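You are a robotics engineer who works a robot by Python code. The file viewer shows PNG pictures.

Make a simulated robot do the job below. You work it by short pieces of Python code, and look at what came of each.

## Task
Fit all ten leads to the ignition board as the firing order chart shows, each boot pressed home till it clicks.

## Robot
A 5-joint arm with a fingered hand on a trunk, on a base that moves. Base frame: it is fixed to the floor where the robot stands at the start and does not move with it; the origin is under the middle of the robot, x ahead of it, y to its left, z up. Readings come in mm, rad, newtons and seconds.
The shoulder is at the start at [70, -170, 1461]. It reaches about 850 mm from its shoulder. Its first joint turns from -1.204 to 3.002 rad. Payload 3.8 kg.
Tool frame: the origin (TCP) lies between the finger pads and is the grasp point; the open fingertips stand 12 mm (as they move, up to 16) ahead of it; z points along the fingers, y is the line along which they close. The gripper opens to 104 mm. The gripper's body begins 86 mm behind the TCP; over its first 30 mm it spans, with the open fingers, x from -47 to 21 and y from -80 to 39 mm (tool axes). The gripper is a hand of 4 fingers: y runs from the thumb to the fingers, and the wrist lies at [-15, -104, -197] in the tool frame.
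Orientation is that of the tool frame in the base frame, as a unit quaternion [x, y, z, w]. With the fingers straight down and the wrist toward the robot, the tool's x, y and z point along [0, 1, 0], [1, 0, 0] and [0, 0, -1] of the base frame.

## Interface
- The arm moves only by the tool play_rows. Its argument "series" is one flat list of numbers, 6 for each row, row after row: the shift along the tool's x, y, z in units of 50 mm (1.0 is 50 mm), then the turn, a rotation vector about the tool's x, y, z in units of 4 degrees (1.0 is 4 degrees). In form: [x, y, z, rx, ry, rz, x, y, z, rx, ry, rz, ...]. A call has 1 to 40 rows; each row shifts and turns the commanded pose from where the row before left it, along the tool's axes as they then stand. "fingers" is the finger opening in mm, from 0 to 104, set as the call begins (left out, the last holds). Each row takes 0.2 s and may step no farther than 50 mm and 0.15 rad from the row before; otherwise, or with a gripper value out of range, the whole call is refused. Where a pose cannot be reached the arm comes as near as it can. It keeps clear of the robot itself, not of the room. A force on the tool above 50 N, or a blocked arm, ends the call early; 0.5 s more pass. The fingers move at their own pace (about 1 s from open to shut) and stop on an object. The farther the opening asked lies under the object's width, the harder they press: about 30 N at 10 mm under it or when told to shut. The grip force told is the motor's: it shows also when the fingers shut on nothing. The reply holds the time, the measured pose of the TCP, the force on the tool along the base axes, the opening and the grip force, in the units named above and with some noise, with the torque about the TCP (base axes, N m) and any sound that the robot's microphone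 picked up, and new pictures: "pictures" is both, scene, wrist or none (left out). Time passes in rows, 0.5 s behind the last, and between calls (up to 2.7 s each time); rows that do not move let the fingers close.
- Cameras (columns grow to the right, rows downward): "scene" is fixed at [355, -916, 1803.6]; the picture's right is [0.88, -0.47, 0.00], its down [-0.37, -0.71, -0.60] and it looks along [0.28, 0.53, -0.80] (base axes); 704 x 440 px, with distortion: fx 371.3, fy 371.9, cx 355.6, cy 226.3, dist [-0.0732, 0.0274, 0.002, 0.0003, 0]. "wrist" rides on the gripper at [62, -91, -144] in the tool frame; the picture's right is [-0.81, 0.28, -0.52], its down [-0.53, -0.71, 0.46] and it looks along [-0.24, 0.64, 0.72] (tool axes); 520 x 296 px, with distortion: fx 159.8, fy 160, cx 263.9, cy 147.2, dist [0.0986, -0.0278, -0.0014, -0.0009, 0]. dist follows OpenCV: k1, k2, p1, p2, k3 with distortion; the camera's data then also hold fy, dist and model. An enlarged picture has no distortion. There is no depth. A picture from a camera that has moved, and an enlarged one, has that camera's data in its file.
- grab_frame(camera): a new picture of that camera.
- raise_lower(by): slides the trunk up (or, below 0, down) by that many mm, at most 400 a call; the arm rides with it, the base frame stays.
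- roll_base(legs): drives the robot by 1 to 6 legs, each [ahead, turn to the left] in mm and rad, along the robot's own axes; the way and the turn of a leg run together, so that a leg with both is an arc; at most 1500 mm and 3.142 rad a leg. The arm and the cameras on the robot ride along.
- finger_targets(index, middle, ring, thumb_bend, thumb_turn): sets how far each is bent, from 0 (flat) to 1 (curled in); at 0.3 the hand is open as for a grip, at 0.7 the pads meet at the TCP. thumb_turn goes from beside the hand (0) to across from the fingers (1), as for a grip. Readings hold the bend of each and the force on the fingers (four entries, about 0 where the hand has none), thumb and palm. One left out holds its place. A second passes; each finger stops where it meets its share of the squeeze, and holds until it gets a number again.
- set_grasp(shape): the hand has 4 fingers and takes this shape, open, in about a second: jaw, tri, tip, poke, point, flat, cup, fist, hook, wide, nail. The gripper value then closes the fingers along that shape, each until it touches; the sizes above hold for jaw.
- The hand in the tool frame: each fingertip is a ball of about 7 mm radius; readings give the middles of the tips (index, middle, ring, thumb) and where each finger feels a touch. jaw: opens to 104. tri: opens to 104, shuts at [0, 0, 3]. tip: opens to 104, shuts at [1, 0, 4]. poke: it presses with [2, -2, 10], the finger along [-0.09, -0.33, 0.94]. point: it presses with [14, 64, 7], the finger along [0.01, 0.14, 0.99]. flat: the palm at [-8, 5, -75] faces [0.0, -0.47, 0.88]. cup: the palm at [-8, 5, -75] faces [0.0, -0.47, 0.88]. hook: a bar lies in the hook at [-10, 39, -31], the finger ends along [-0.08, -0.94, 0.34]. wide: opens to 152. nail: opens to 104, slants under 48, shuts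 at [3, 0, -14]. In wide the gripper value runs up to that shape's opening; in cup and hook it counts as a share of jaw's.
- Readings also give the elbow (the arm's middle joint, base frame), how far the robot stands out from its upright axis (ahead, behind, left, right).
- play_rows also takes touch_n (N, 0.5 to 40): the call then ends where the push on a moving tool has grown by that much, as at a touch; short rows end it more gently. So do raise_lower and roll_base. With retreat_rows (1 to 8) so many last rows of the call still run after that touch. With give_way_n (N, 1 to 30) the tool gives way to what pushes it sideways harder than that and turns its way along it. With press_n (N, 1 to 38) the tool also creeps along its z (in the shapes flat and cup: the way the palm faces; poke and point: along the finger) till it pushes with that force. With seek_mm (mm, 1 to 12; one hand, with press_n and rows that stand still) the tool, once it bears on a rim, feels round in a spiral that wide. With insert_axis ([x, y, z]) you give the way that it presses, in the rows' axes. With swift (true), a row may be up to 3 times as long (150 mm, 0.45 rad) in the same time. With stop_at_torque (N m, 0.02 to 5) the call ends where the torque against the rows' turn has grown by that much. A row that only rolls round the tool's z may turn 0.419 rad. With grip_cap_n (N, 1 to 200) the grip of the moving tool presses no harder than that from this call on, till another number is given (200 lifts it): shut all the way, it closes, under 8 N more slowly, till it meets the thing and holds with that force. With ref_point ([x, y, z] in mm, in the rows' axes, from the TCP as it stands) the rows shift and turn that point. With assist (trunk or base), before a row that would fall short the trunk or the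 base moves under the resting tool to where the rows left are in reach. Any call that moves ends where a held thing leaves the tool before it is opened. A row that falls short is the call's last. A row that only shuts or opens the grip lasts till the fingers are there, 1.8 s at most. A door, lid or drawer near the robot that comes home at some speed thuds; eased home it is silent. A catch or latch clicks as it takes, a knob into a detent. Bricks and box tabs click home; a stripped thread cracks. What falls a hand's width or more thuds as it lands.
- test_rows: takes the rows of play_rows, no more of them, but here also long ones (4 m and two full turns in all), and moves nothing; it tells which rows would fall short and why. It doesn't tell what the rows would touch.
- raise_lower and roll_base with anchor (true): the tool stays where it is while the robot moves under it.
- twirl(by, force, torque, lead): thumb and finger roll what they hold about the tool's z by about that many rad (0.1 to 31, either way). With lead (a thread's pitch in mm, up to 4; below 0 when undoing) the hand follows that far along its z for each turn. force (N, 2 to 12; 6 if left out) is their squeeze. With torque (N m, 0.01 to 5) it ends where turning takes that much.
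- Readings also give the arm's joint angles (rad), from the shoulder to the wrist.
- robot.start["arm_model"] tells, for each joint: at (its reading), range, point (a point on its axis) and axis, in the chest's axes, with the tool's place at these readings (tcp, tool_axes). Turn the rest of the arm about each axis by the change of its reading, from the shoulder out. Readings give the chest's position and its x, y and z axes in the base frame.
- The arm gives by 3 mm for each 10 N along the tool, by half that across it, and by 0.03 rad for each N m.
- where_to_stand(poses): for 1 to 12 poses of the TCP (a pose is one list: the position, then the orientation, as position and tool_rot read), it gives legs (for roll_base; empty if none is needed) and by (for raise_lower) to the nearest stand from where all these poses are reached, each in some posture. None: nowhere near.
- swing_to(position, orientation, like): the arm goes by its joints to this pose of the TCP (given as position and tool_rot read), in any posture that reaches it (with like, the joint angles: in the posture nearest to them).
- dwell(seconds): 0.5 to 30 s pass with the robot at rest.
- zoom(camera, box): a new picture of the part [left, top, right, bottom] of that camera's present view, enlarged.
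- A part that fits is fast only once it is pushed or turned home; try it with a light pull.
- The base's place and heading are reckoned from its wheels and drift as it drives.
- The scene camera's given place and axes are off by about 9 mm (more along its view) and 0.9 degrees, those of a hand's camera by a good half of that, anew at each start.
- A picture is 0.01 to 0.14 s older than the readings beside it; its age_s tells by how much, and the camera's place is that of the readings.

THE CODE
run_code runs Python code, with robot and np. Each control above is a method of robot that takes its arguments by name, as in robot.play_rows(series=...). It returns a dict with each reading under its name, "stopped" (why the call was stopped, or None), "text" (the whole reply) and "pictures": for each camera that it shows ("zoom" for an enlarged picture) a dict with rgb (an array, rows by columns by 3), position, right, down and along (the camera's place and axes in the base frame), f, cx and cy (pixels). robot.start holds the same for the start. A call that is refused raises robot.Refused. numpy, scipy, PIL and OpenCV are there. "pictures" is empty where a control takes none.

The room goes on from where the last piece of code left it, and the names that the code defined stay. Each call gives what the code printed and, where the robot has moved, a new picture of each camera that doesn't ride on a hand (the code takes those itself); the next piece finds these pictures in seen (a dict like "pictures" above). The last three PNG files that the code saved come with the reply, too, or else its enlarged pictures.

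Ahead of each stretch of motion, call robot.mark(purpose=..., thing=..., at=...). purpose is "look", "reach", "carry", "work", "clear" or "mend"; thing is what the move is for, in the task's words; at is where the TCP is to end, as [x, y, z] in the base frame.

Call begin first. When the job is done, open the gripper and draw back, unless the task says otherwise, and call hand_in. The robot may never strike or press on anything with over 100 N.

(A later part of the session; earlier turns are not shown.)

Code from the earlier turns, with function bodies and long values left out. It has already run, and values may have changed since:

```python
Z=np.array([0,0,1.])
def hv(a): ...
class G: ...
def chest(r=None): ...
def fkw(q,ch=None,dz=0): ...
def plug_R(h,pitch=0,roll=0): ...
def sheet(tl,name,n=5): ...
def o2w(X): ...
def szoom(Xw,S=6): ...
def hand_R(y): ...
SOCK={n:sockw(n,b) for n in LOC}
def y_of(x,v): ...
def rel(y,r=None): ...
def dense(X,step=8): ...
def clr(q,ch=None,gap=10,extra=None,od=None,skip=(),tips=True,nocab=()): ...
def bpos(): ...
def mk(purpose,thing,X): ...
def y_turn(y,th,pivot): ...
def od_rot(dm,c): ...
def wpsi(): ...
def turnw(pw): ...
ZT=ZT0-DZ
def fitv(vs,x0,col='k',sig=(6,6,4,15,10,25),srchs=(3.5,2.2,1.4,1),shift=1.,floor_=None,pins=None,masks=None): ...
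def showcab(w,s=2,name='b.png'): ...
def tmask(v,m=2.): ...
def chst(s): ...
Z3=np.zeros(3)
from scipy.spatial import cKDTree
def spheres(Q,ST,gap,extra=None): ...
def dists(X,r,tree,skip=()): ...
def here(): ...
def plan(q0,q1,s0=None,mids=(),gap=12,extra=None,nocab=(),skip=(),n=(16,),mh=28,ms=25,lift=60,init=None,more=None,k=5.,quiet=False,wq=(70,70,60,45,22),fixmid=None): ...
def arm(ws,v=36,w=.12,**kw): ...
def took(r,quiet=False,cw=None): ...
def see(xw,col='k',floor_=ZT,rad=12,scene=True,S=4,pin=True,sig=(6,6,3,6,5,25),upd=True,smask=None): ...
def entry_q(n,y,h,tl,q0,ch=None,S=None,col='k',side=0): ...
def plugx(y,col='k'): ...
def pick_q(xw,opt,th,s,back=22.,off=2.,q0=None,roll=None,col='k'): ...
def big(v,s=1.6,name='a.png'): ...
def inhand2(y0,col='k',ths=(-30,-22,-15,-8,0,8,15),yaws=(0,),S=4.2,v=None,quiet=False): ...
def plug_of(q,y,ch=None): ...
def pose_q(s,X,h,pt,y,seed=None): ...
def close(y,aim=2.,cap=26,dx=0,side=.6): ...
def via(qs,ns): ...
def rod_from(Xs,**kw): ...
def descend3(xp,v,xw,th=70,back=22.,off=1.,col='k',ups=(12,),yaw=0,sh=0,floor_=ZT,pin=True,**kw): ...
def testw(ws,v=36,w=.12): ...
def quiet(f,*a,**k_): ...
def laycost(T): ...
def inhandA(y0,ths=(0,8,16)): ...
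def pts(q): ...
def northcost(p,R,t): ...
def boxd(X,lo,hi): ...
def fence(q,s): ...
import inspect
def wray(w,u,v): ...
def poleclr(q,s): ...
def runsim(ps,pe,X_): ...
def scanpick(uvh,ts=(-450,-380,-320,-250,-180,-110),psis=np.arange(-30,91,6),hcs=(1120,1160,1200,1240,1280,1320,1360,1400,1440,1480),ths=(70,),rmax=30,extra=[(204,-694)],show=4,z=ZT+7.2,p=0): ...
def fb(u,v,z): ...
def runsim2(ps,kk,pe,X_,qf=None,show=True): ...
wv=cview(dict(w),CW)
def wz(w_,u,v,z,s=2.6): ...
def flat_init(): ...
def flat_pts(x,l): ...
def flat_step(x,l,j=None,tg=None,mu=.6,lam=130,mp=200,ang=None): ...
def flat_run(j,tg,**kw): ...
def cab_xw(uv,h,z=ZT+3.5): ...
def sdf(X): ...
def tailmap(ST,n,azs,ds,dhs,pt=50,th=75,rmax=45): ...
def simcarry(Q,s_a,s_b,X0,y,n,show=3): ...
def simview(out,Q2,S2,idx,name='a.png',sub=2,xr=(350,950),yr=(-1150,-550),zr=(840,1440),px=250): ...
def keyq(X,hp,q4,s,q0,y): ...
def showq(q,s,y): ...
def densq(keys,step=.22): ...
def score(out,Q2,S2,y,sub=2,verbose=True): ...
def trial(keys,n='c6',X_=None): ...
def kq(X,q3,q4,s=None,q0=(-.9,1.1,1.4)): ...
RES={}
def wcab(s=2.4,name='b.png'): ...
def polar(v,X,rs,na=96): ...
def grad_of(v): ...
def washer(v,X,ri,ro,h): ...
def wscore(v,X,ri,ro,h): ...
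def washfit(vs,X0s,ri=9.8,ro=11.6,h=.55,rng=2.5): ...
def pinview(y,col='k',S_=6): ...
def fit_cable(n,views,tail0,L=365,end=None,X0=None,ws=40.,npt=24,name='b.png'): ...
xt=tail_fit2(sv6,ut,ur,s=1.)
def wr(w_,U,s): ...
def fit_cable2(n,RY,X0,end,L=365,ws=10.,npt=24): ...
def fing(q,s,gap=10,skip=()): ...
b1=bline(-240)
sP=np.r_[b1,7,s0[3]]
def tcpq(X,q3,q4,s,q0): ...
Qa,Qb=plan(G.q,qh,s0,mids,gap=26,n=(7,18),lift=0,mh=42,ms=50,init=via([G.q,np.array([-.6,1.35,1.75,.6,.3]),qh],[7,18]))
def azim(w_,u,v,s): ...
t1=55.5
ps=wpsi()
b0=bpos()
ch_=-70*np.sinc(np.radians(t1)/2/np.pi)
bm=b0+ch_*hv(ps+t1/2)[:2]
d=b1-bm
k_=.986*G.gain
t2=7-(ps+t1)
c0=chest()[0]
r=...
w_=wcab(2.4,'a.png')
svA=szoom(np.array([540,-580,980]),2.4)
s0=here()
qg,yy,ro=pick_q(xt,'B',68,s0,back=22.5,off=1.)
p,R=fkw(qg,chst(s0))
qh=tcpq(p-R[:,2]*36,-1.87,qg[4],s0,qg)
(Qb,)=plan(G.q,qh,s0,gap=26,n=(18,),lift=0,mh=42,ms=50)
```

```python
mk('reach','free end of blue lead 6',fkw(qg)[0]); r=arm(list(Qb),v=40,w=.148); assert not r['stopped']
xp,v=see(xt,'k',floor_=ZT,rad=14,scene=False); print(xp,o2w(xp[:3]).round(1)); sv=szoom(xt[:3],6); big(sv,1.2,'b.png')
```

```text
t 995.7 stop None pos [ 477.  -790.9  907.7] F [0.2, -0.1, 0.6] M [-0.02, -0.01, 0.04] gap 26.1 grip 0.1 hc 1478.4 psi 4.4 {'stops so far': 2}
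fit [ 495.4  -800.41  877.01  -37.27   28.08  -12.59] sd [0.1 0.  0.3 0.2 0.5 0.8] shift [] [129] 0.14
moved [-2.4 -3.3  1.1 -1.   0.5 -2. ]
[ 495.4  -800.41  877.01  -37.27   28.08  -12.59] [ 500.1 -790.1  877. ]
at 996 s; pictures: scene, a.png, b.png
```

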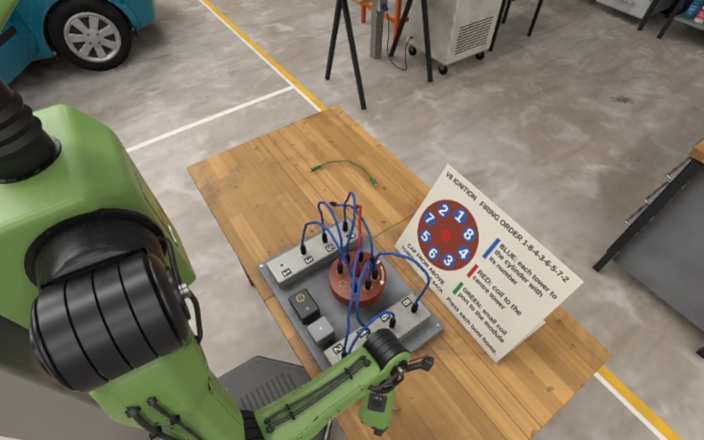

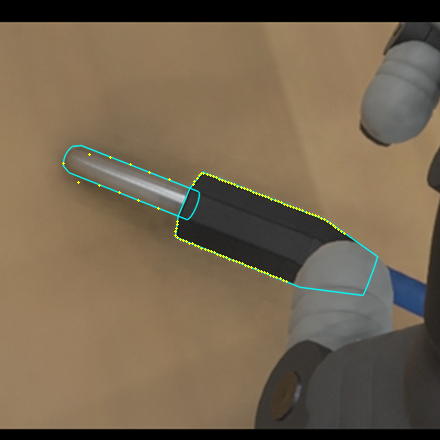

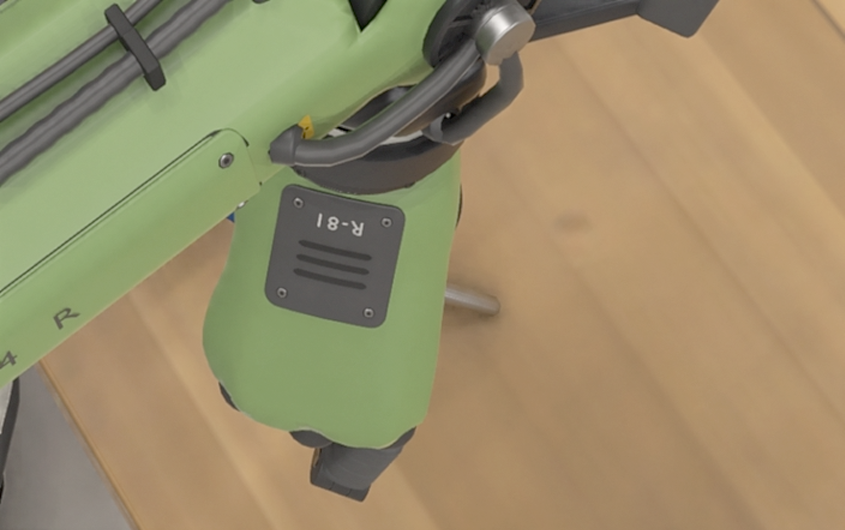

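```python
x2,y=descend3(xp,v,xt,th=70,back=22.5,off=1.)
```

```text
[ 0.01  0.19  1.47 -1.88  2.32] roll -13.9 ((13.4, 'idx1', 'table'), (7.5, 'ring1', '6'))
t 996.8 stop None pos [ 479.1 -783.8  876. ] F [-0.1, -0.7, -0.4] M [0.01, -0.02, 0.0] gap 26.1 grip 0.0 hc 1478.4 psi 4.4 {'stops so far': 2}
[0.0, 0.0, 0.0, 0.0, 0.0, 0.1]
fit [ 495.45 -799.3   876.71  -35.98   25.83  -12.79] sd [0.1 0.  0.2 0.1 0.3 0.5] shift [0.86 0.97 0.16] [131, 67] 0.19
[ 23.42  -2.01  -5.63 -72.02  -1.82   0.  ]
   index back 23.0 boot outward by 1.1 side 20.6
   middle back 42.8 boot outward by 28.9 side -3.1
   thumb back 22.4 boot outward by 3.0 side -19.6
at 997 s; pictures: scene, c.png
```

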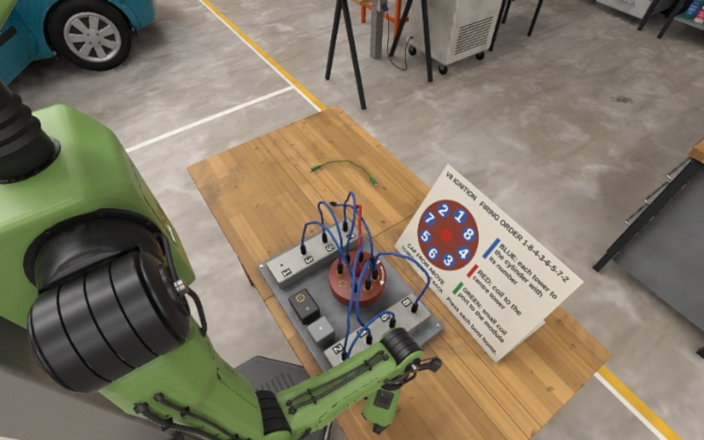

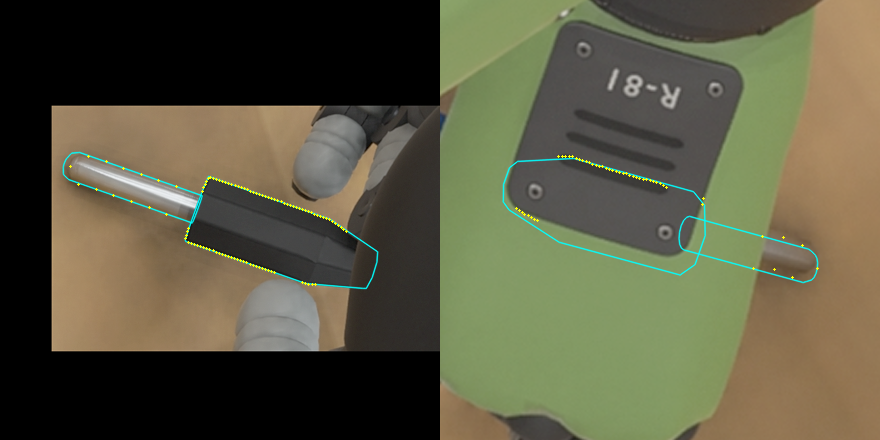

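```python
v2=G.v; x2=fitv([v2],xp,'k',sig=(1.5,1.5,.7,1.5,.8,25),floor_=ZT+1.2,masks=[tmask(v2)],pins=[True],srchs=(2,1.4,.9)); sheet(G.tl,'c.png'); y=y_of(x2,v2); print(y); rel(y)
```

```text
fit [ 495.51 -799.2   877.09  -36.71   27.83  -14.08] sd [0.1 0.  0.2 0.1 0.3 0.5] shift [] [132] 0.19
[ 23.34  -2.21  -5.97 -70.26  -0.66   0.  ]
   index back 22.4 boot outward by 0.1 side 21.3
   middle back 43.5 boot outward by 27.3 side -2.1
   thumb back 22.6 boot outward by 2.0 side -18.9
at 997 s; pictures: c.png
```

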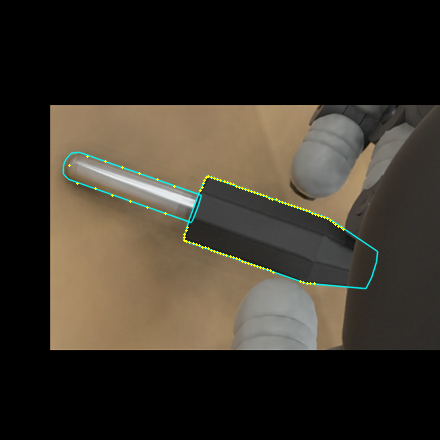

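```python
r=close(y,aim=0.); y=inhand2(y,ths=(-12,-6,0,6,12)); rel(y)
```

```text
t 998.3 stop None pos [ 480.7 -782.4  874.6] F [-0.3, -0.7, 0.1] M [-0.02, -0.01, 0.0] gap 9.1 grip 26.0 hc 1478.4 psi 4.4 {'mean force': [0.03, -0.19, 0.01], 'touch': [[4.5, 7.2, -13.9], None, None, [3.5, -10.3, -16.8]], 'stops so far': 2}
   [22.8, 0.1, 0.0, 0.0, 23.0, 0.0] [[2.4, 11.3, -14.6], [-9.2, -3.5, -53.2], [-25.1, -6.9, -60.0], [2.2, -12.4, -16.6]] [0.74, 0.96, 0.98, 0.5, 1.0]
in hand [ 24.3  -1.2  -7.9 -74.5  -2.4  -5.2] ([90], 0.02)
   index back 23.4 boot outward by 0.6 side 11.5
   middle back 44.2 boot outward by 34.7 side -4.2
   thumb back 23.1 boot outward by 2.5 side -12.2
at 998 s; pictures: scene, a.png
```

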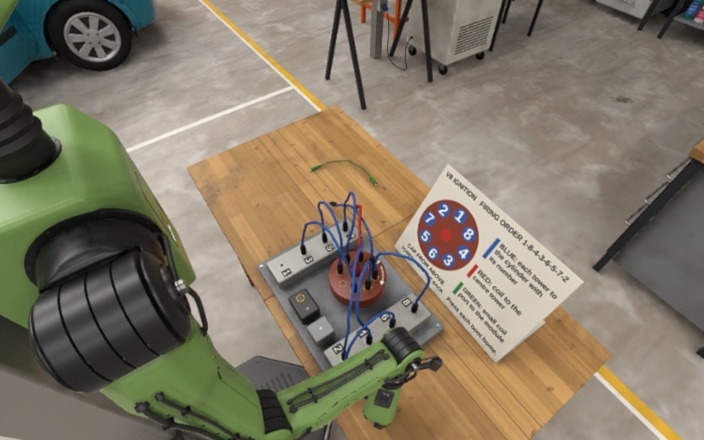

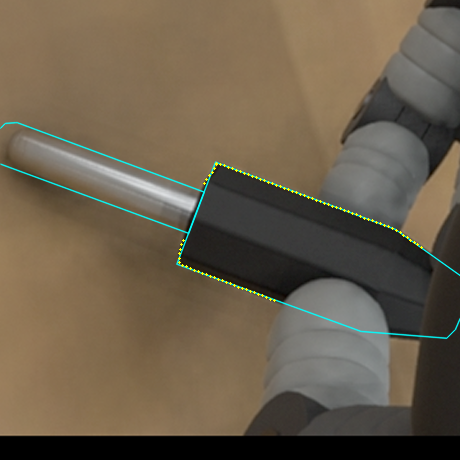

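```python
s0=here(); print(s0.round(1)); C6=G.cab.pop('6')
for ps in (39,40.5,42,43.5):
    s=np.r_[s0[:2],ps,s0[3]]; o=[]
    for h,tl,yv in ((22,-3,y),(7,-3,y),(-5,-3,y),(-27,0,y_turn(y,-70,23))):
        q,e=entry_q('T6',yv,h,tl,[-.7,.2,1.8,.15,-1.2],ch=chst(s),S=SOCK['T6']); h_,s_=clr(q,chst(s),9,od=Z3,skip=('boot T6',)); o.append((round(e),h_,s_[0],s_[2]))
    print(ps,q.round(2),o)
sT=np.r_[s0[:2],41.5,s0[3]]
for X in ((500,-770,1170),(480,-740,1170),(520,-790,1140)):
    print(X,[(h,pt,[q.round(1).tolist() for q in pose_q(s0,X,h,pt,y,seed=np.array([-.5,.7,2,-.5,.5]))[:2]]) for h in (0,30,60,90,120) for pt in (-60,-30,0,30) if pose_q(s0,X,h,pt,y)])
print(G.cab['2'][::4].round()); print(G.cab['3'][::4].round())
```

```text
[ 137.  -526.8    4.3 1478.4]
39 [-0.64  0.12  1.77  0.19 -1.22] [(4, (16.5, 'th1', 'boot T3'), -0.6, '5'), (3, (2.9, 'idx1', 'boot T5'), -0.9, '5'), (2, (-1.9, 'idx1', 'boot T5'), -0.5, '5'), (1, (-3.5, 'idx1', 'boot T5'), 9.7, '5')]
40.5 [-0.65  0.16  1.77  0.21 -1.19] [(7, (15.9, 'th1', 'boot T3'), -1.3, '3'), (6, (2.5, 'th1', 'boot T3'), -0.1, '3'), (5, (-1.3, 'th1', 'boot T3'), 0.1, '3'), (4, (-2.5, 'idx1', 'boot T5'), 9.7, '3')]
42 [-0.67  0.2   1.76  0.23 -1.16] [(10, (15.5, 'th1', 'boot T3'), -3.2, '3'), (9, (1.6, 'th1', 'boot T3'), -1.7, '3'), (8, (-2.9, 'th1', 'boot T3'), -1.5, '3'), (6, (-2.6, 'th1', 'boot T3'), 8.7, '3')]
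43.5 [-0.69  0.24  1.76  0.26 -1.13] [(14, (15.2, 'th1', 'boot T3'), -5.1, '3'), (12, (0.8, 'th1', 'boot T3'), -3.4, '3'), (11, (-4.5, 'th1', 'boot T3'), -3.0, '3'), (9, (-4.1, 'th1', 'boot T3'), 7.7, '3')]
(500, -770, 1170) [(0, -60, [[-0.8, 1.1, 1.8, 0.6, 2.8]]), (0, 0, [[-1.0, 1.6, 1.9, 0.8, -2.4]]), (0, 30, [[-0.6, 0.5, 1.6, 1.3, -1.4], [-1.0, 1.7, 1.8, 1.0, -1.8]]), (30, -60, [[-0.8, 1.2, 1.8, 0.6, 2.7]]), (30, 30, [[-0.4, 0.5, 1.5, 1.6, -1.0]]), (60, -60, [[-0.8, 1.3, 1.8, 0.6, 2.5]]), (60, 30, [[-0.4, 0.6, 1.4, 1.7, -0.5]]), (90, -60, [[-0.7, 1.2, 1.8, 0.7, 2.2]]), (90, 30, [[-0.3, 0.6, 1.4, 1.6, -0.0]]), (120, -60, [[-0.6, 0.9, 1.7, 0.8, 2.0]]), (120, -30, [[-0.8, 1.7, 1.8, 0.6, 1.9]]), (120, 30, [[-0.5, 0.9, 1.6, 1.3, 0.4]])]
(480, -740, 1170) [(0, -60, [[-0.8, 1.0, 2.0, 0.5, 2.8]]), (0, 0, [[-1.0, 1.5, 2.0, 0.7, -2.4]]), (0, 30, [[-0.6, 0.4, 1.7, 1.3, -1.5], [-1.0, 1.6, 1.9, 0.9, -1.8]]), (30, -60, [[-0.9, 1.2, 2.0, 0.5, 2.7]]), (30, 30, [[-0.5, 0.4, 1.6, 1.5, -1.0]]), (60, -60, [[-0.9, 1.3, 1.9, 0.5, 2.5]]), (60, 30, [[-0.5, 0.5, 1.5, 1.6, -0.5]]), (90, -60, [[-0.8, 1.2, 1.9, 0.6, 2.2]]), (90, 30, [[-0.5, 0.6, 1.5, 1.5, -0.1]]), (120, -60, [[-0.7, 0.9, 1.8, 0.8, 1.9]]), (120, -30, [[-0.9, 1.8, 1.9, 0.5, 2.0]]), (120, 30, [[-0.6, 0.9, 1.7, 1.2, 0.3]])]
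(520, -790, 1140) [(0, -60, [[-0.7, 1.0, 1.8, 0.5, 2.8]]), (0, 0, [[-1.0, 1.7, 1.8, 0.7, -2.4]]), (0, 30, [[-0.4, 0.5, 1.4, 1.4, -1.4]]), (30, -60, [[-0.8, 1.1, 1.8, 0.5, 2.6]]), (30, 30, [[-0.3, 0.5, 1.3, 1.7, -0.9]]), (60, -60, [[-0.7, 1.1, 1.8, 0.5, 2.4]]), (60, -30, [[-1.0, 1.9, 1.8, 0.6, 2.9]]), (60, 30, [[-0.3, 0.5, 1.2, 1.7, -0.4]]), (90, -60, [[-0.7, 1.0, 1.7, 0.6, 2.1]]), (90, -30, [[-0.9, 1.8, 1.8, 0.5, 2.4]]), (90, 30, [[-0.3, 0.6, 1.2, 1.6, 0.0]]), (120, -60, [[-0.5, 0.7, 1.5, 0.9, 1.9]]), (120, -30, [[-0.6, 0.9, 1.6, 0.8, 1.5]]), (120, 30, [[-0.5, 0.9, 1.6, 1.1, 0.4]])]
[[ 609. -445.  985.]
 [ 603. -449. 1016.]
 [ 594. -464. 1042.]
 [ 581. -486. 1060.]
 [ 562. -509. 1071.]
 [ 544. -535. 1075.]
 [ 526. -561. 1072.]
 [ 509. -586. 1064.]
 [ 493. -610. 1049.]
 [ 479. -630. 1029.]
 [ 468. -645. 1004.]
 [ 459. -652.  974.]]
[[ 487. -337.  960.]
 [ 487. -338.  992.]
 [ 489. -344. 1023.]
 [ 493. -355. 1052.]
 [ 500. -373. 1077.]
 [ 509. -398. 1095.]
 [ 519. -426. 1102.]
 [ 530. -456. 1098.]
 [ 539. -481. 1083.]
 [ 546. -501. 1059.]
 [ 551. -513. 1030.]
 [ 553. -518.  999.]]
at 998 s; pictures: none, as the robot has not moved
```

```python
def chordc(n,y,mx=275,w=2.,wdir=0.):
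    a=hand_R(y)[:,0]; rear=y[:3]-40*a; A=SOCK[n]+[0,0,40]
    def f(p,R,t):
        Rr=p+R@rear; d=np.linalg.norm(Rr-A,axis=1); u=(A+[0,0,90]-Rr); u/=np.linalg.norm(u,axis=1)[:,None]; c=(-(R@a)*u).sum(1)
        return np.c_[np.maximum(d+35*(1-c)-mx-35,0)*w,wdir*np.maximum(-c,0)]
    return f
def simanch(X0,Q2,S2,y,n,col='k',sub=2,name='a.png',idx=None,**kw):
    L=215 if col=='g' else 365; R_=rod_from(X0,L=L); a=hand_R(y)[:,0]; rear=y[:3]-40*a; t=np.arange(0,len(Q2)-1+1e-9,1/sub); Qi=np.stack([np.interp(t,np.arange(len(Q2)),c) for c in Q2.T],1); Si=np.stack([np.interp(t,np.arange(len(Q2)),c) for c in S2.T],1)
    Xh,r,nm,p,B=spheres(Qi,Si,9,plugx(y,col)); out=[]; A=SOCK[n]+[0,0,40]; L_=[]
    for i in range(len(t)):
        Rr=p[i]+B[i]@rear; X=R_.solve(Rr,-B[i]@a,end=(A,-Z),obst=False,it=200)[:R_.n+1]; out.append(X.copy()); D=np.linalg.norm(dense(X[2:],6)[:,None]-Xh[i],axis=-1)-r-3.5; j=np.unravel_index(D.argmin(),D.shape)[1]
        kap=np.arccos(np.clip(R_.T[0]@(-B[i]@a),-1,1))*2/R_.l[0]; L_.append((D.min(),nm[j],np.linalg.norm(Rr-A),0 if i==0 else np.linalg.norm(X-out[i-1],axis=1).max(),1/max(kap,1e-4)))
    i=int(np.argmin([l[0] for l in L_])); print('  hand %.0f %s @%.1f chord %.0f jump %.0f @%.1f minR %.0f'%(L_[i][0],L_[i][1],t[i],max(l[2] for l in L_),max(l[3] for l in L_),t[int(np.argmax([l[3] for l in L_]))],min(l[4] for l in L_)))
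    if name: simview(out,Q2,S2,idx or list(np.linspace(0,len(out)-1,8).round().astype(int))[1:],name,**kw)
    return out
sT=np.r_[s0[:2],40.5,s0[3]]; qHT,e=entry_q('T6',y,22,-3,[-.7,.2,1.8,.15,-1.2],ch=chst(sT),S=SOCK['T6']); qpre,e2=entry_q('T6',y,42,-3,qHT,ch=chst(sT),S=SOCK['T6']-45*hv(e)); print(qHT.round(2),qpre.round(2),e,e2,clr(qpre,chst(sT),9,od=Z3,extra=plugx(y)))
x0=plug_of(G.q,y,chst(s0)); X0=np.vstack([C6[::-1],[SOCK['c6']-[0,0,27]]]); ql=tcpq(fkw(G.q,chst(s0))[0]+[0,0,22],G.q[3]+.03,G.q[4],s0,G.q)
for nm_,qm in dict(a=[-.85,.45,2.1,.1,.9],b=[-.75,.9,1.8,.7,1.0],c=[-.9,.3,2.2,-.1,1.4],d=[-.7,.5,1.8,.7,.2]).items():
    Qa,Qb=plan(ql,qpre,s0,[sT],gap=9,extra=plugx(y),n=(14,14),lift=0,mh=35,ms=32,init=via([ql,np.array(qm),qpre],[14,14]),more=chordc('c6',y)); RES['t'+nm_]=(Qa,Qb); print(nm_,showq(Qa[-1],s0,y),plug_of(Qa[-1],y,chst(sT))[:5].round())
    Q2=np.vstack([G.q,ql,Qa,np.repeat(Qa[-1:],8,0),Qb,qHT]); S2=np.vstack([np.repeat(s0[None],len(Qa)+2,0),np.linspace(s0,sT,9)[1:],np.repeat(sT[None],len(Qb)+1,0)]); simanch(X0,Q2,S2,y,'c6',name=None)
```

```text
[-0.72  0.24  1.95  0.12 -1.16] [-0.84  0.12  2.06  0.12 -1.26] 6.874581535190352 4.312516854061234 ((38.7, 'plug', 'cap'), (43.7, 'th0', '3'))
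cost 1623 hard 35 plug @9 soft 31 idx1 @14 top 1034 len 236
a ([-0.96, 0.34, 2.39, -0.49, -0.17], [383.0, -686.0, 1033.0, 115.0, 35.0], 'e -52 hp 67', (90.0, 'idx1', 'boot c2')) [ 430. -511. 1033.  152.   35.]
  hand -27 palm @7.5 chord 235 jump 33 @7.5 minR 38
cost 5923 hard 43 idx1 @1 soft 24 plug @14 top 1156 len 476
b ([-0.69, 1.09, 1.94, 0.61, -0.55], [539.0, -760.0, 1131.0, 80.0, 82.0], 'e 7 hp 12', (196.4, 'idx2', 'boot c4')) [ 599. -478. 1131.  116.   82.]
  hand -15 palm2 @7.0 chord 263 jump 132 @7.5 minR 37
cost 1710 hard 35 plug @10 soft 31 idx2 @14 top 1034 len 301
c ([-0.96, 0.22, 2.34, -0.68, 0.72], [361.0, -661.0, 1009.0, 75.0, -3.0], 'e 73 hp 71', (75.0, 'idx2', 'boot c2')) [ 397. -503. 1009.  111.   -3.]
  hand -30 palm @9.5 chord 257 jump 42 @9.5 minR 30
cost 2504 hard 38 idx1 @1 soft 31 idx1 @20 top 1075 len 281
d ([-0.94, 0.54, 2.08, 0.42, 0.24], [410.0, -672.0, 1077.0, 109.0, 16.0], 'e -25 hp 41', (109.7, 'th1', 'boot c2')) [ 443. -483. 1077.  145.   16.]
  hand 6 ring3 @8.0 chord 228 jump 158 @8.0 minR 41
at 998 s; pictures: none, as the robot has not moved
```

```python
def keyplan(keysA,keysB,name='a.png',idx=None):
    KA=densq([ql]+[np.array(q) for q in keysA],.2); KB=densq([np.array(keysA[-1])]+[np.array(q) for q in keysB]+[qpre],.16)[1:]
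    Q2=np.vstack([G.q,KA,np.repeat(KA[-1:],8,0),KB,qHT]); S2=np.vstack([np.repeat(s0[None],len(KA)+1,0),np.linspace(s0,sT,9)[1:],np.repeat(sT[None],len(KB)+1,0)])
    Xh,r,nm,p,B=spheres(Q2,S2,9,plugx(y)); h,s=dists(Xh,r,cKDTree(np.vstack(list(G.cab.values())))); i,j=np.unravel_index(s[:-1].argmin(),s[:-1].shape); print('  n',len(KA),len(KB),'hard %.0f soft %.0f %s @%d'%(h[3:-1].min(),s[:-1].min(),nm[j],i))
    out=simanch(X0,Q2,S2,y,'c6',name=name,idx=idx,xr=(250,750),yr=(-900,-400),zr=(850,1350),px=215); return KA,KB,Q2,S2,out
kA=[(-.45,.4,1.9,-1.1,2.35),(-.75,.6,1.95,-.1,2.2),(-.85,.65,2.0,.4,1.4),(-.9,.6,2.0,.5,.5)]; kB=[(-.95,.35,2.08,.35,-.4)]
for q in kA: print(showq(np.array(q),s0,y))
for q in kA[-1:]+kB: print(showq(np.array(q),sT,y))
KA,KB,Q2,S2,out=keyplan(kA,kB)
```

```text
([-0.45, 0.4, 1.9, -1.1, 2.35], [522.0, -824.0, 943.0, -15.0, -15.0], 'e -2 hp 48', (54.1, 'idx2', 'table'))
([-0.75, 0.6, 1.95, -0.1, 2.2], [499.0, -755.0, 1046.0, 20.0, -50.0], 'e 35 hp 19', (101.0, 'th1', 'boot c2'))
([-0.85, 0.65, 2.0, 0.4, 1.4], [438.0, -685.0, 1112.0, 100.0, -42.0], 'e 82 hp 25', (121.2, 'th1', 'boot c2'))
([-0.9, 0.6, 2.0, 0.5, 0.5], [414.0, -681.0, 1078.0, 111.0, 4.0], 'e 86 hp 40', (107.1, 'th1', 'boot c2'))
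([-0.9, 0.6, 2.0, 0.5, 0.5], [452.0, -488.0, 1078.0, 147.0, 4.0], 'e 122 hp 40', (99.1, 'th1', 'boot T3'))
([-0.95, 0.35, 2.08, 0.35, -0.4], [452.0, -494.0, 1044.0, 137.0, 46.0], 'e 0 hp 36', (90.6, 'th1', 'boot T3'))
  n 17 9 hard 36 soft 14 ring3 @22
  hand 9 ring2 @23.0 chord 223 jump 166 @13.5 minR 59
at 998 s; pictures: a.png
```

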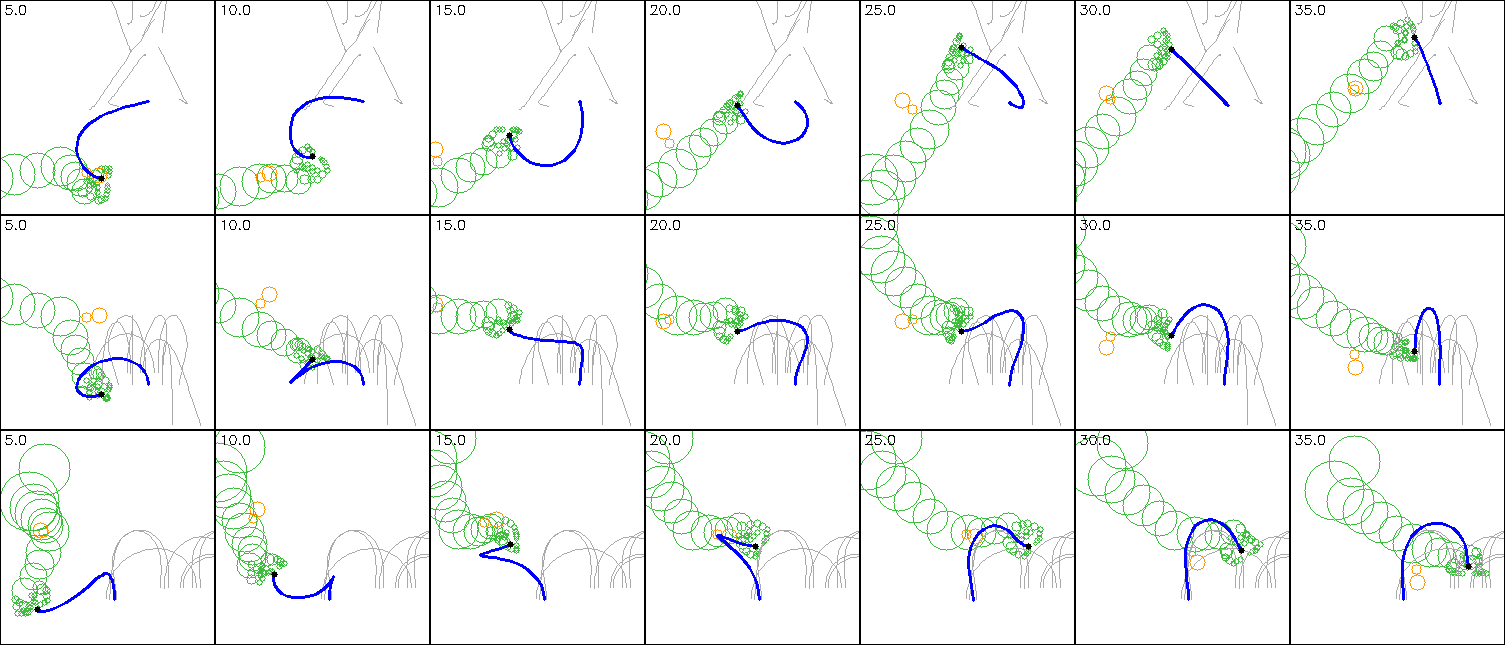

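```python
kA=[(-.42,.42,1.85,-1.05,2.35),(-.66,.66,1.86,0.,2.2),(-.8,.74,1.92,.52,1.45),(-.9,.62,2.0,.64,.5)]; kB=[(-.95,.35,2.08,.45,-.4)]
for q in kA: print(showq(np.array(q),s0,y))
for q in kA[-1:]+kB: print(showq(np.array(q),sT,y))
KA,KB,Q2,S2,out=keyplan(kA,kB,idx=[16,22,26,28,32,44,60]); testw(KA,v=32,w=.14); testw(list(KA[::3])+list(KB),v=48,w=.148)
```

```text
([-0.42, 0.42, 1.85, -1.05, 2.35], [537.0, -836.0, 942.0, -14.0, -17.0], 'e -2 hp 46', (52.9, 'idx2', 'table'))
([-0.66, 0.66, 1.86, 0.0, 2.2], [535.0, -774.0, 1060.0, 28.0, -54.0], 'e 40 hp 17', (129.1, 'th1', 'boot c2'))
([-0.8, 0.74, 1.92, 0.52, 1.45], [449.0, -703.0, 1119.0, 107.0, -41.0], 'e 88 hp 24', (129.4, 'th1', 'boot c2'))
([-0.9, 0.62, 2.0, 0.64, 0.5], [409.0, -674.0, 1106.0, 114.0, 3.0], 'e 87 hp 33', (124.0, 'th1', 'boot c2'))
([-0.9, 0.62, 2.0, 0.64, 0.5], [444.0, -485.0, 1106.0, 150.0, 3.0], 'e 123 hp 33', (113.0, 'flange', 'boot c2'))
([-0.95, 0.35, 2.08, 0.45, -0.4], [452.0, -486.0, 1065.0, 133.0, 45.0], 'e 1 hp 31', (99.8, 'th1', 'boot T3'))
  n 18 9 hard 33 soft 35 ring3 @23
  hand 11 ring2 @23.5 chord 238 jump 153 @14.5 minR 64
27 every row is in reach
fingertips at the last pose, as now bent (base frame): [[419.0, -702.0, 1117.0], [393.0, -737.0, 1124.0], [396.0, -755.0, 1124.0], [405.0, -709.0, 1098.0]]
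36 every row is in reach
fingertips at the last pose, as now bent (base frame): [[445.0, -710.0, 1036.0], [408.0, -707.0, 1059.0], [404.0, -709.0, 1077.0], [431.0, -730.0, 1036.0]]
at 998 s; pictures: scene, a.png
```

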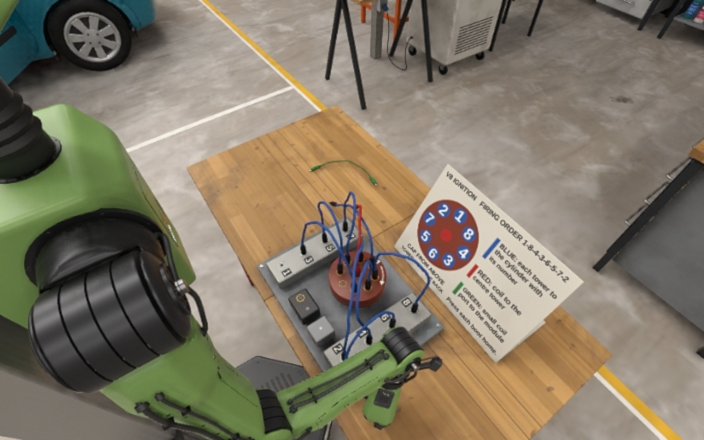

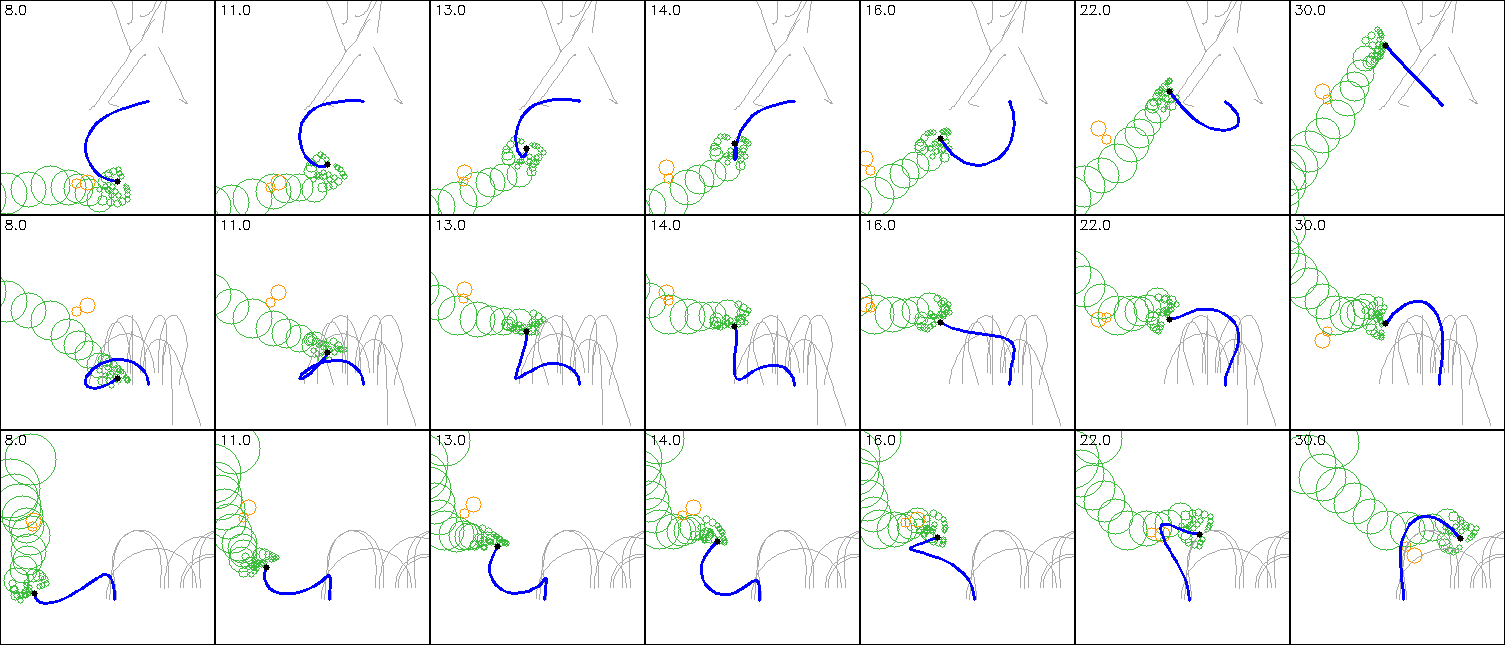

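```python
mk('carry','blue lead 6 to tower 6',fkw(qHT,chst(sT))[0]); r=arm(list(KA),v=32,w=.14); print(r['finger forces'])
sv=szoom(np.array([500,-680,1040]),2.4); big(sv,1.6,'b.png'); y=inhand2(y,ths=(-15,-8,0,8,15)); rel(y)
```

```text
t 1004.0 stop None pos [ 424.3 -698.7 1098.9] F [0.0, -0.1, 0.5] M [0.02, -0.02, -0.02] gap 8.3 grip 26.1 hc 1475.7 psi 4.4 {'touch': [[3.7, 7.8, -13.1], None, None, [2.6, -9.0, -15.3]], 'stops so far': 2}
[23.6, 0.0, 0.0, 0.0, 23.1, 0.0]
in hand [ 23.9   0.   -6.1 -69.    2.4 -17.3] ([84], 0.16)
   index back 21.3 boot outward by 0.5 side 10.7
   middle back 49.1 boot outward by 37.2 side -0.9
   thumb back 24.5 boot outward by 2.0 side -11.4
at 1004 s; pictures: scene, b.png, a.png
```

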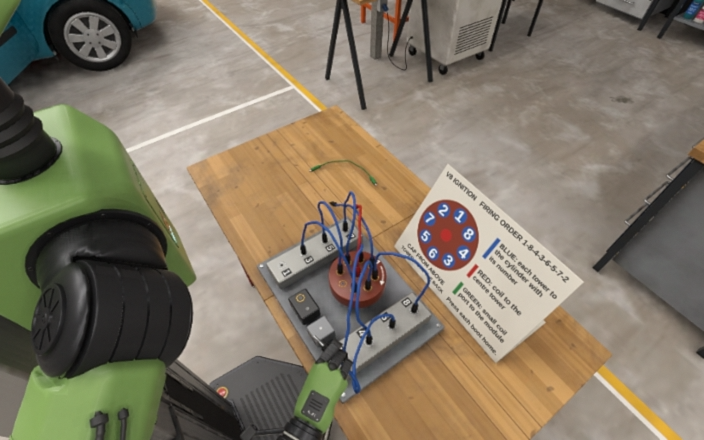

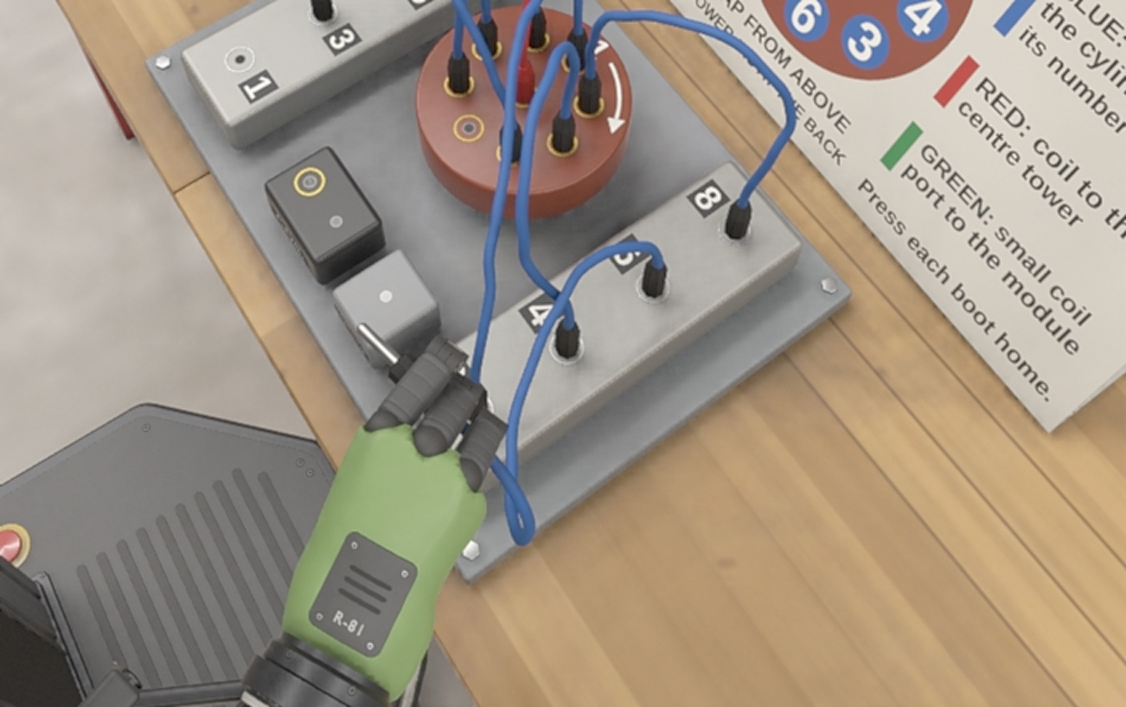

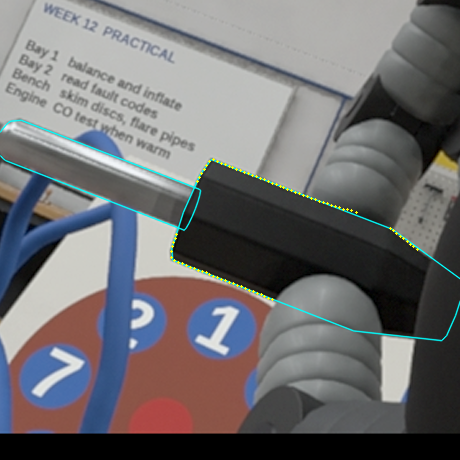

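```python
s0=here(); sT=np.r_[s0[:2],40.5,s0[3]]
for q in [(-.95,.7,1.98,.85,.6),(-1.0,.8,1.98,.9,.7),(-.95,.85,1.95,.95,.8),(-1.0,.65,2.0,.95,.4),(-1.0,.95,2.0,.9,.9),(-1.0,.8,1.9,1.05,.6)]:
    q=np.array(q); o=[]
    for s in (s0,sT): x=plug_of(q,y,chst(s)); a=plug_R(*x[3:5])[:,0]; rr=x[:3]-40*a; d=SOCK['c6']+[0,0,40]-rr; o.append((x[:5].round().tolist(),'chord %.0f ang %.0f'%(np.linalg.norm(d),np.degrees(np.arccos(-a@d/np.linalg.norm(d))))))
    print(q,o)
```

```text
[-0.95  0.7   1.98  0.85  0.6 ] [([379.0, -673.0, 1133.0, 115.0, -4.0], 'chord 272 ang 84'), ([418.0, -503.0, 1133.0, 151.0, -4.0], 'chord 249 ang 40')]
[-1.    0.8   1.98  0.9   0.7 ] [([356.0, -678.0, 1139.0, 122.0, -8.0], 'chord 290 ang 75'), ([403.0, -521.0, 1139.0, 158.0, -8.0], 'chord 254 ang 36')]
[-0.95  0.85  1.95  0.95  0.8 ] [([366.0, -686.0, 1150.0, 125.0, -11.0], 'chord 287 ang 72'), ([416.0, -521.0, 1150.0, 162.0, -11.0], 'chord 253 ang 38')]
[-1.    0.65  2.    0.95  0.4 ] [([360.0, -666.0, 1145.0, 113.0, 3.0], 'chord 296 ang 87'), ([399.0, -508.0, 1145.0, 149.0, 3.0], 'chord 269 ang 46')]
[-1.    0.95  2.    0.9   0.9 ] [([353.0, -682.0, 1156.0, 130.0, -15.0], 'chord 296 ang 65'), ([403.0, -525.0, 1156.0, 166.0, -15.0], 'chord 262 ang 34')]
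[-1.    0.8   1.9   1.05  0.6 ] [([343.0, -693.0, 1135.0, 123.0, -4.0], 'chord 302 ang 79'), ([402.0, -540.0, 1135.0, 159.0, -4.0], 'chord 247 ang 41')]
at 1004 s; pictures: none, as the robot has not moved
```

```python
qm=np.array([-.94,.8,1.97,.88,.7]); print(plug_of(qm,y,chst(s0))[:5].round(),min(clr(qm,chst(np.r_[s0[:2],a,s0[3]]),9,od=Z3,extra=plugx(y))[1] for a in np.arange(4,42,4)))
r=arm([qm],v=22,w=.1); sv=szoom(np.array([500,-680,1040]),2.4); big(sv,1.6,'b.png')
```

```text
[ 378. -680. 1141.  121.   -6.] (40.7, 'palm3', '4')
t 1005.7 stop None pos [ 391.4 -701.5 1132.9] F [0.9, 0.2, 0.7] M [0.0, -0.01, -0.01] gap 8.3 grip 26.2 hc 1476.9 psi 4.4 {'touch': [[3.1, 6.0, -13.4], None, None, [3.4, -9.0, -15.7]], 'stops so far': 2}
at 1006 s; pictures: scene, b.png
```

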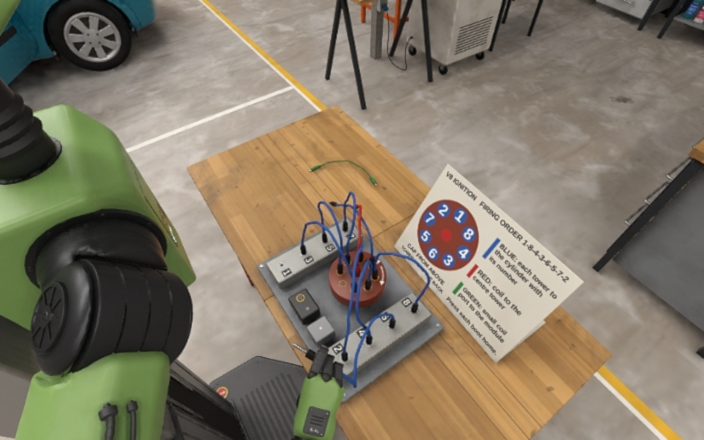

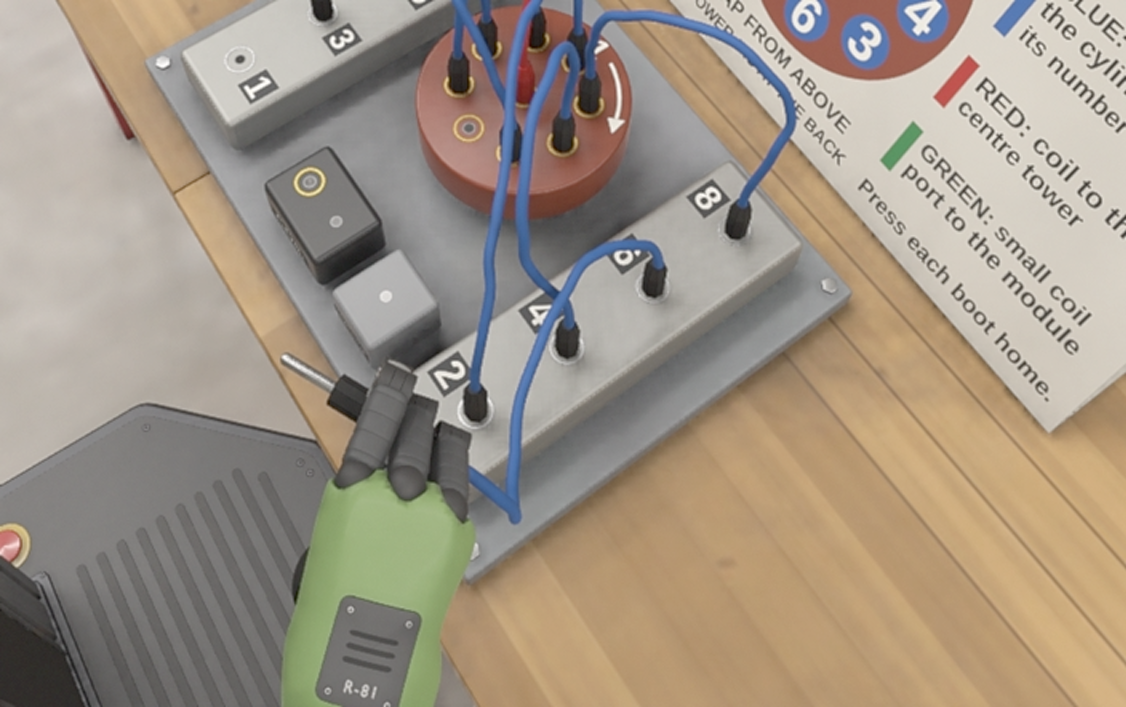

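```python
r=turnw(40.3); print(here(),r['finger forces'])
sv=szoom(np.array([500,-580,1040]),2.4); big(sv,1.6,'b.png'); y=inhand2(y,ths=(-15,-8,0,8,15)); rel(y); w_=wcab(2.2,'c.png')
```

```text
t 1008.2 stop None pos [ 438.4 -512.7 1131.7] F [-0.8, -0.5, 0.1] M [0.03, -0.02, 0.0] gap 8.2 grip 25.6 hc 1477.0 psi 41.2 {'touch': [[3.7, 7.1, -12.7], None, None, [3.2, -8.6, -15.8]], 'stops so far': 2}
[ 137.5  -528.4    40.64 1477.  ] [23.5, 0.0, 0.0, 0.1, 23.3, 0.1]
in hand [ 23.4  -0.5  -5.5 -67.    1.2 -30.7] ([75], 0.15)
   index back 21.3 boot outward by 0.5 side 10.7
   middle back 50.1 boot outward by 36.3 side -1.4
   thumb back 24.1 boot outward by 1.9 side -11.4
at 1009 s; pictures: scene, b.png, a.png, c.png
```

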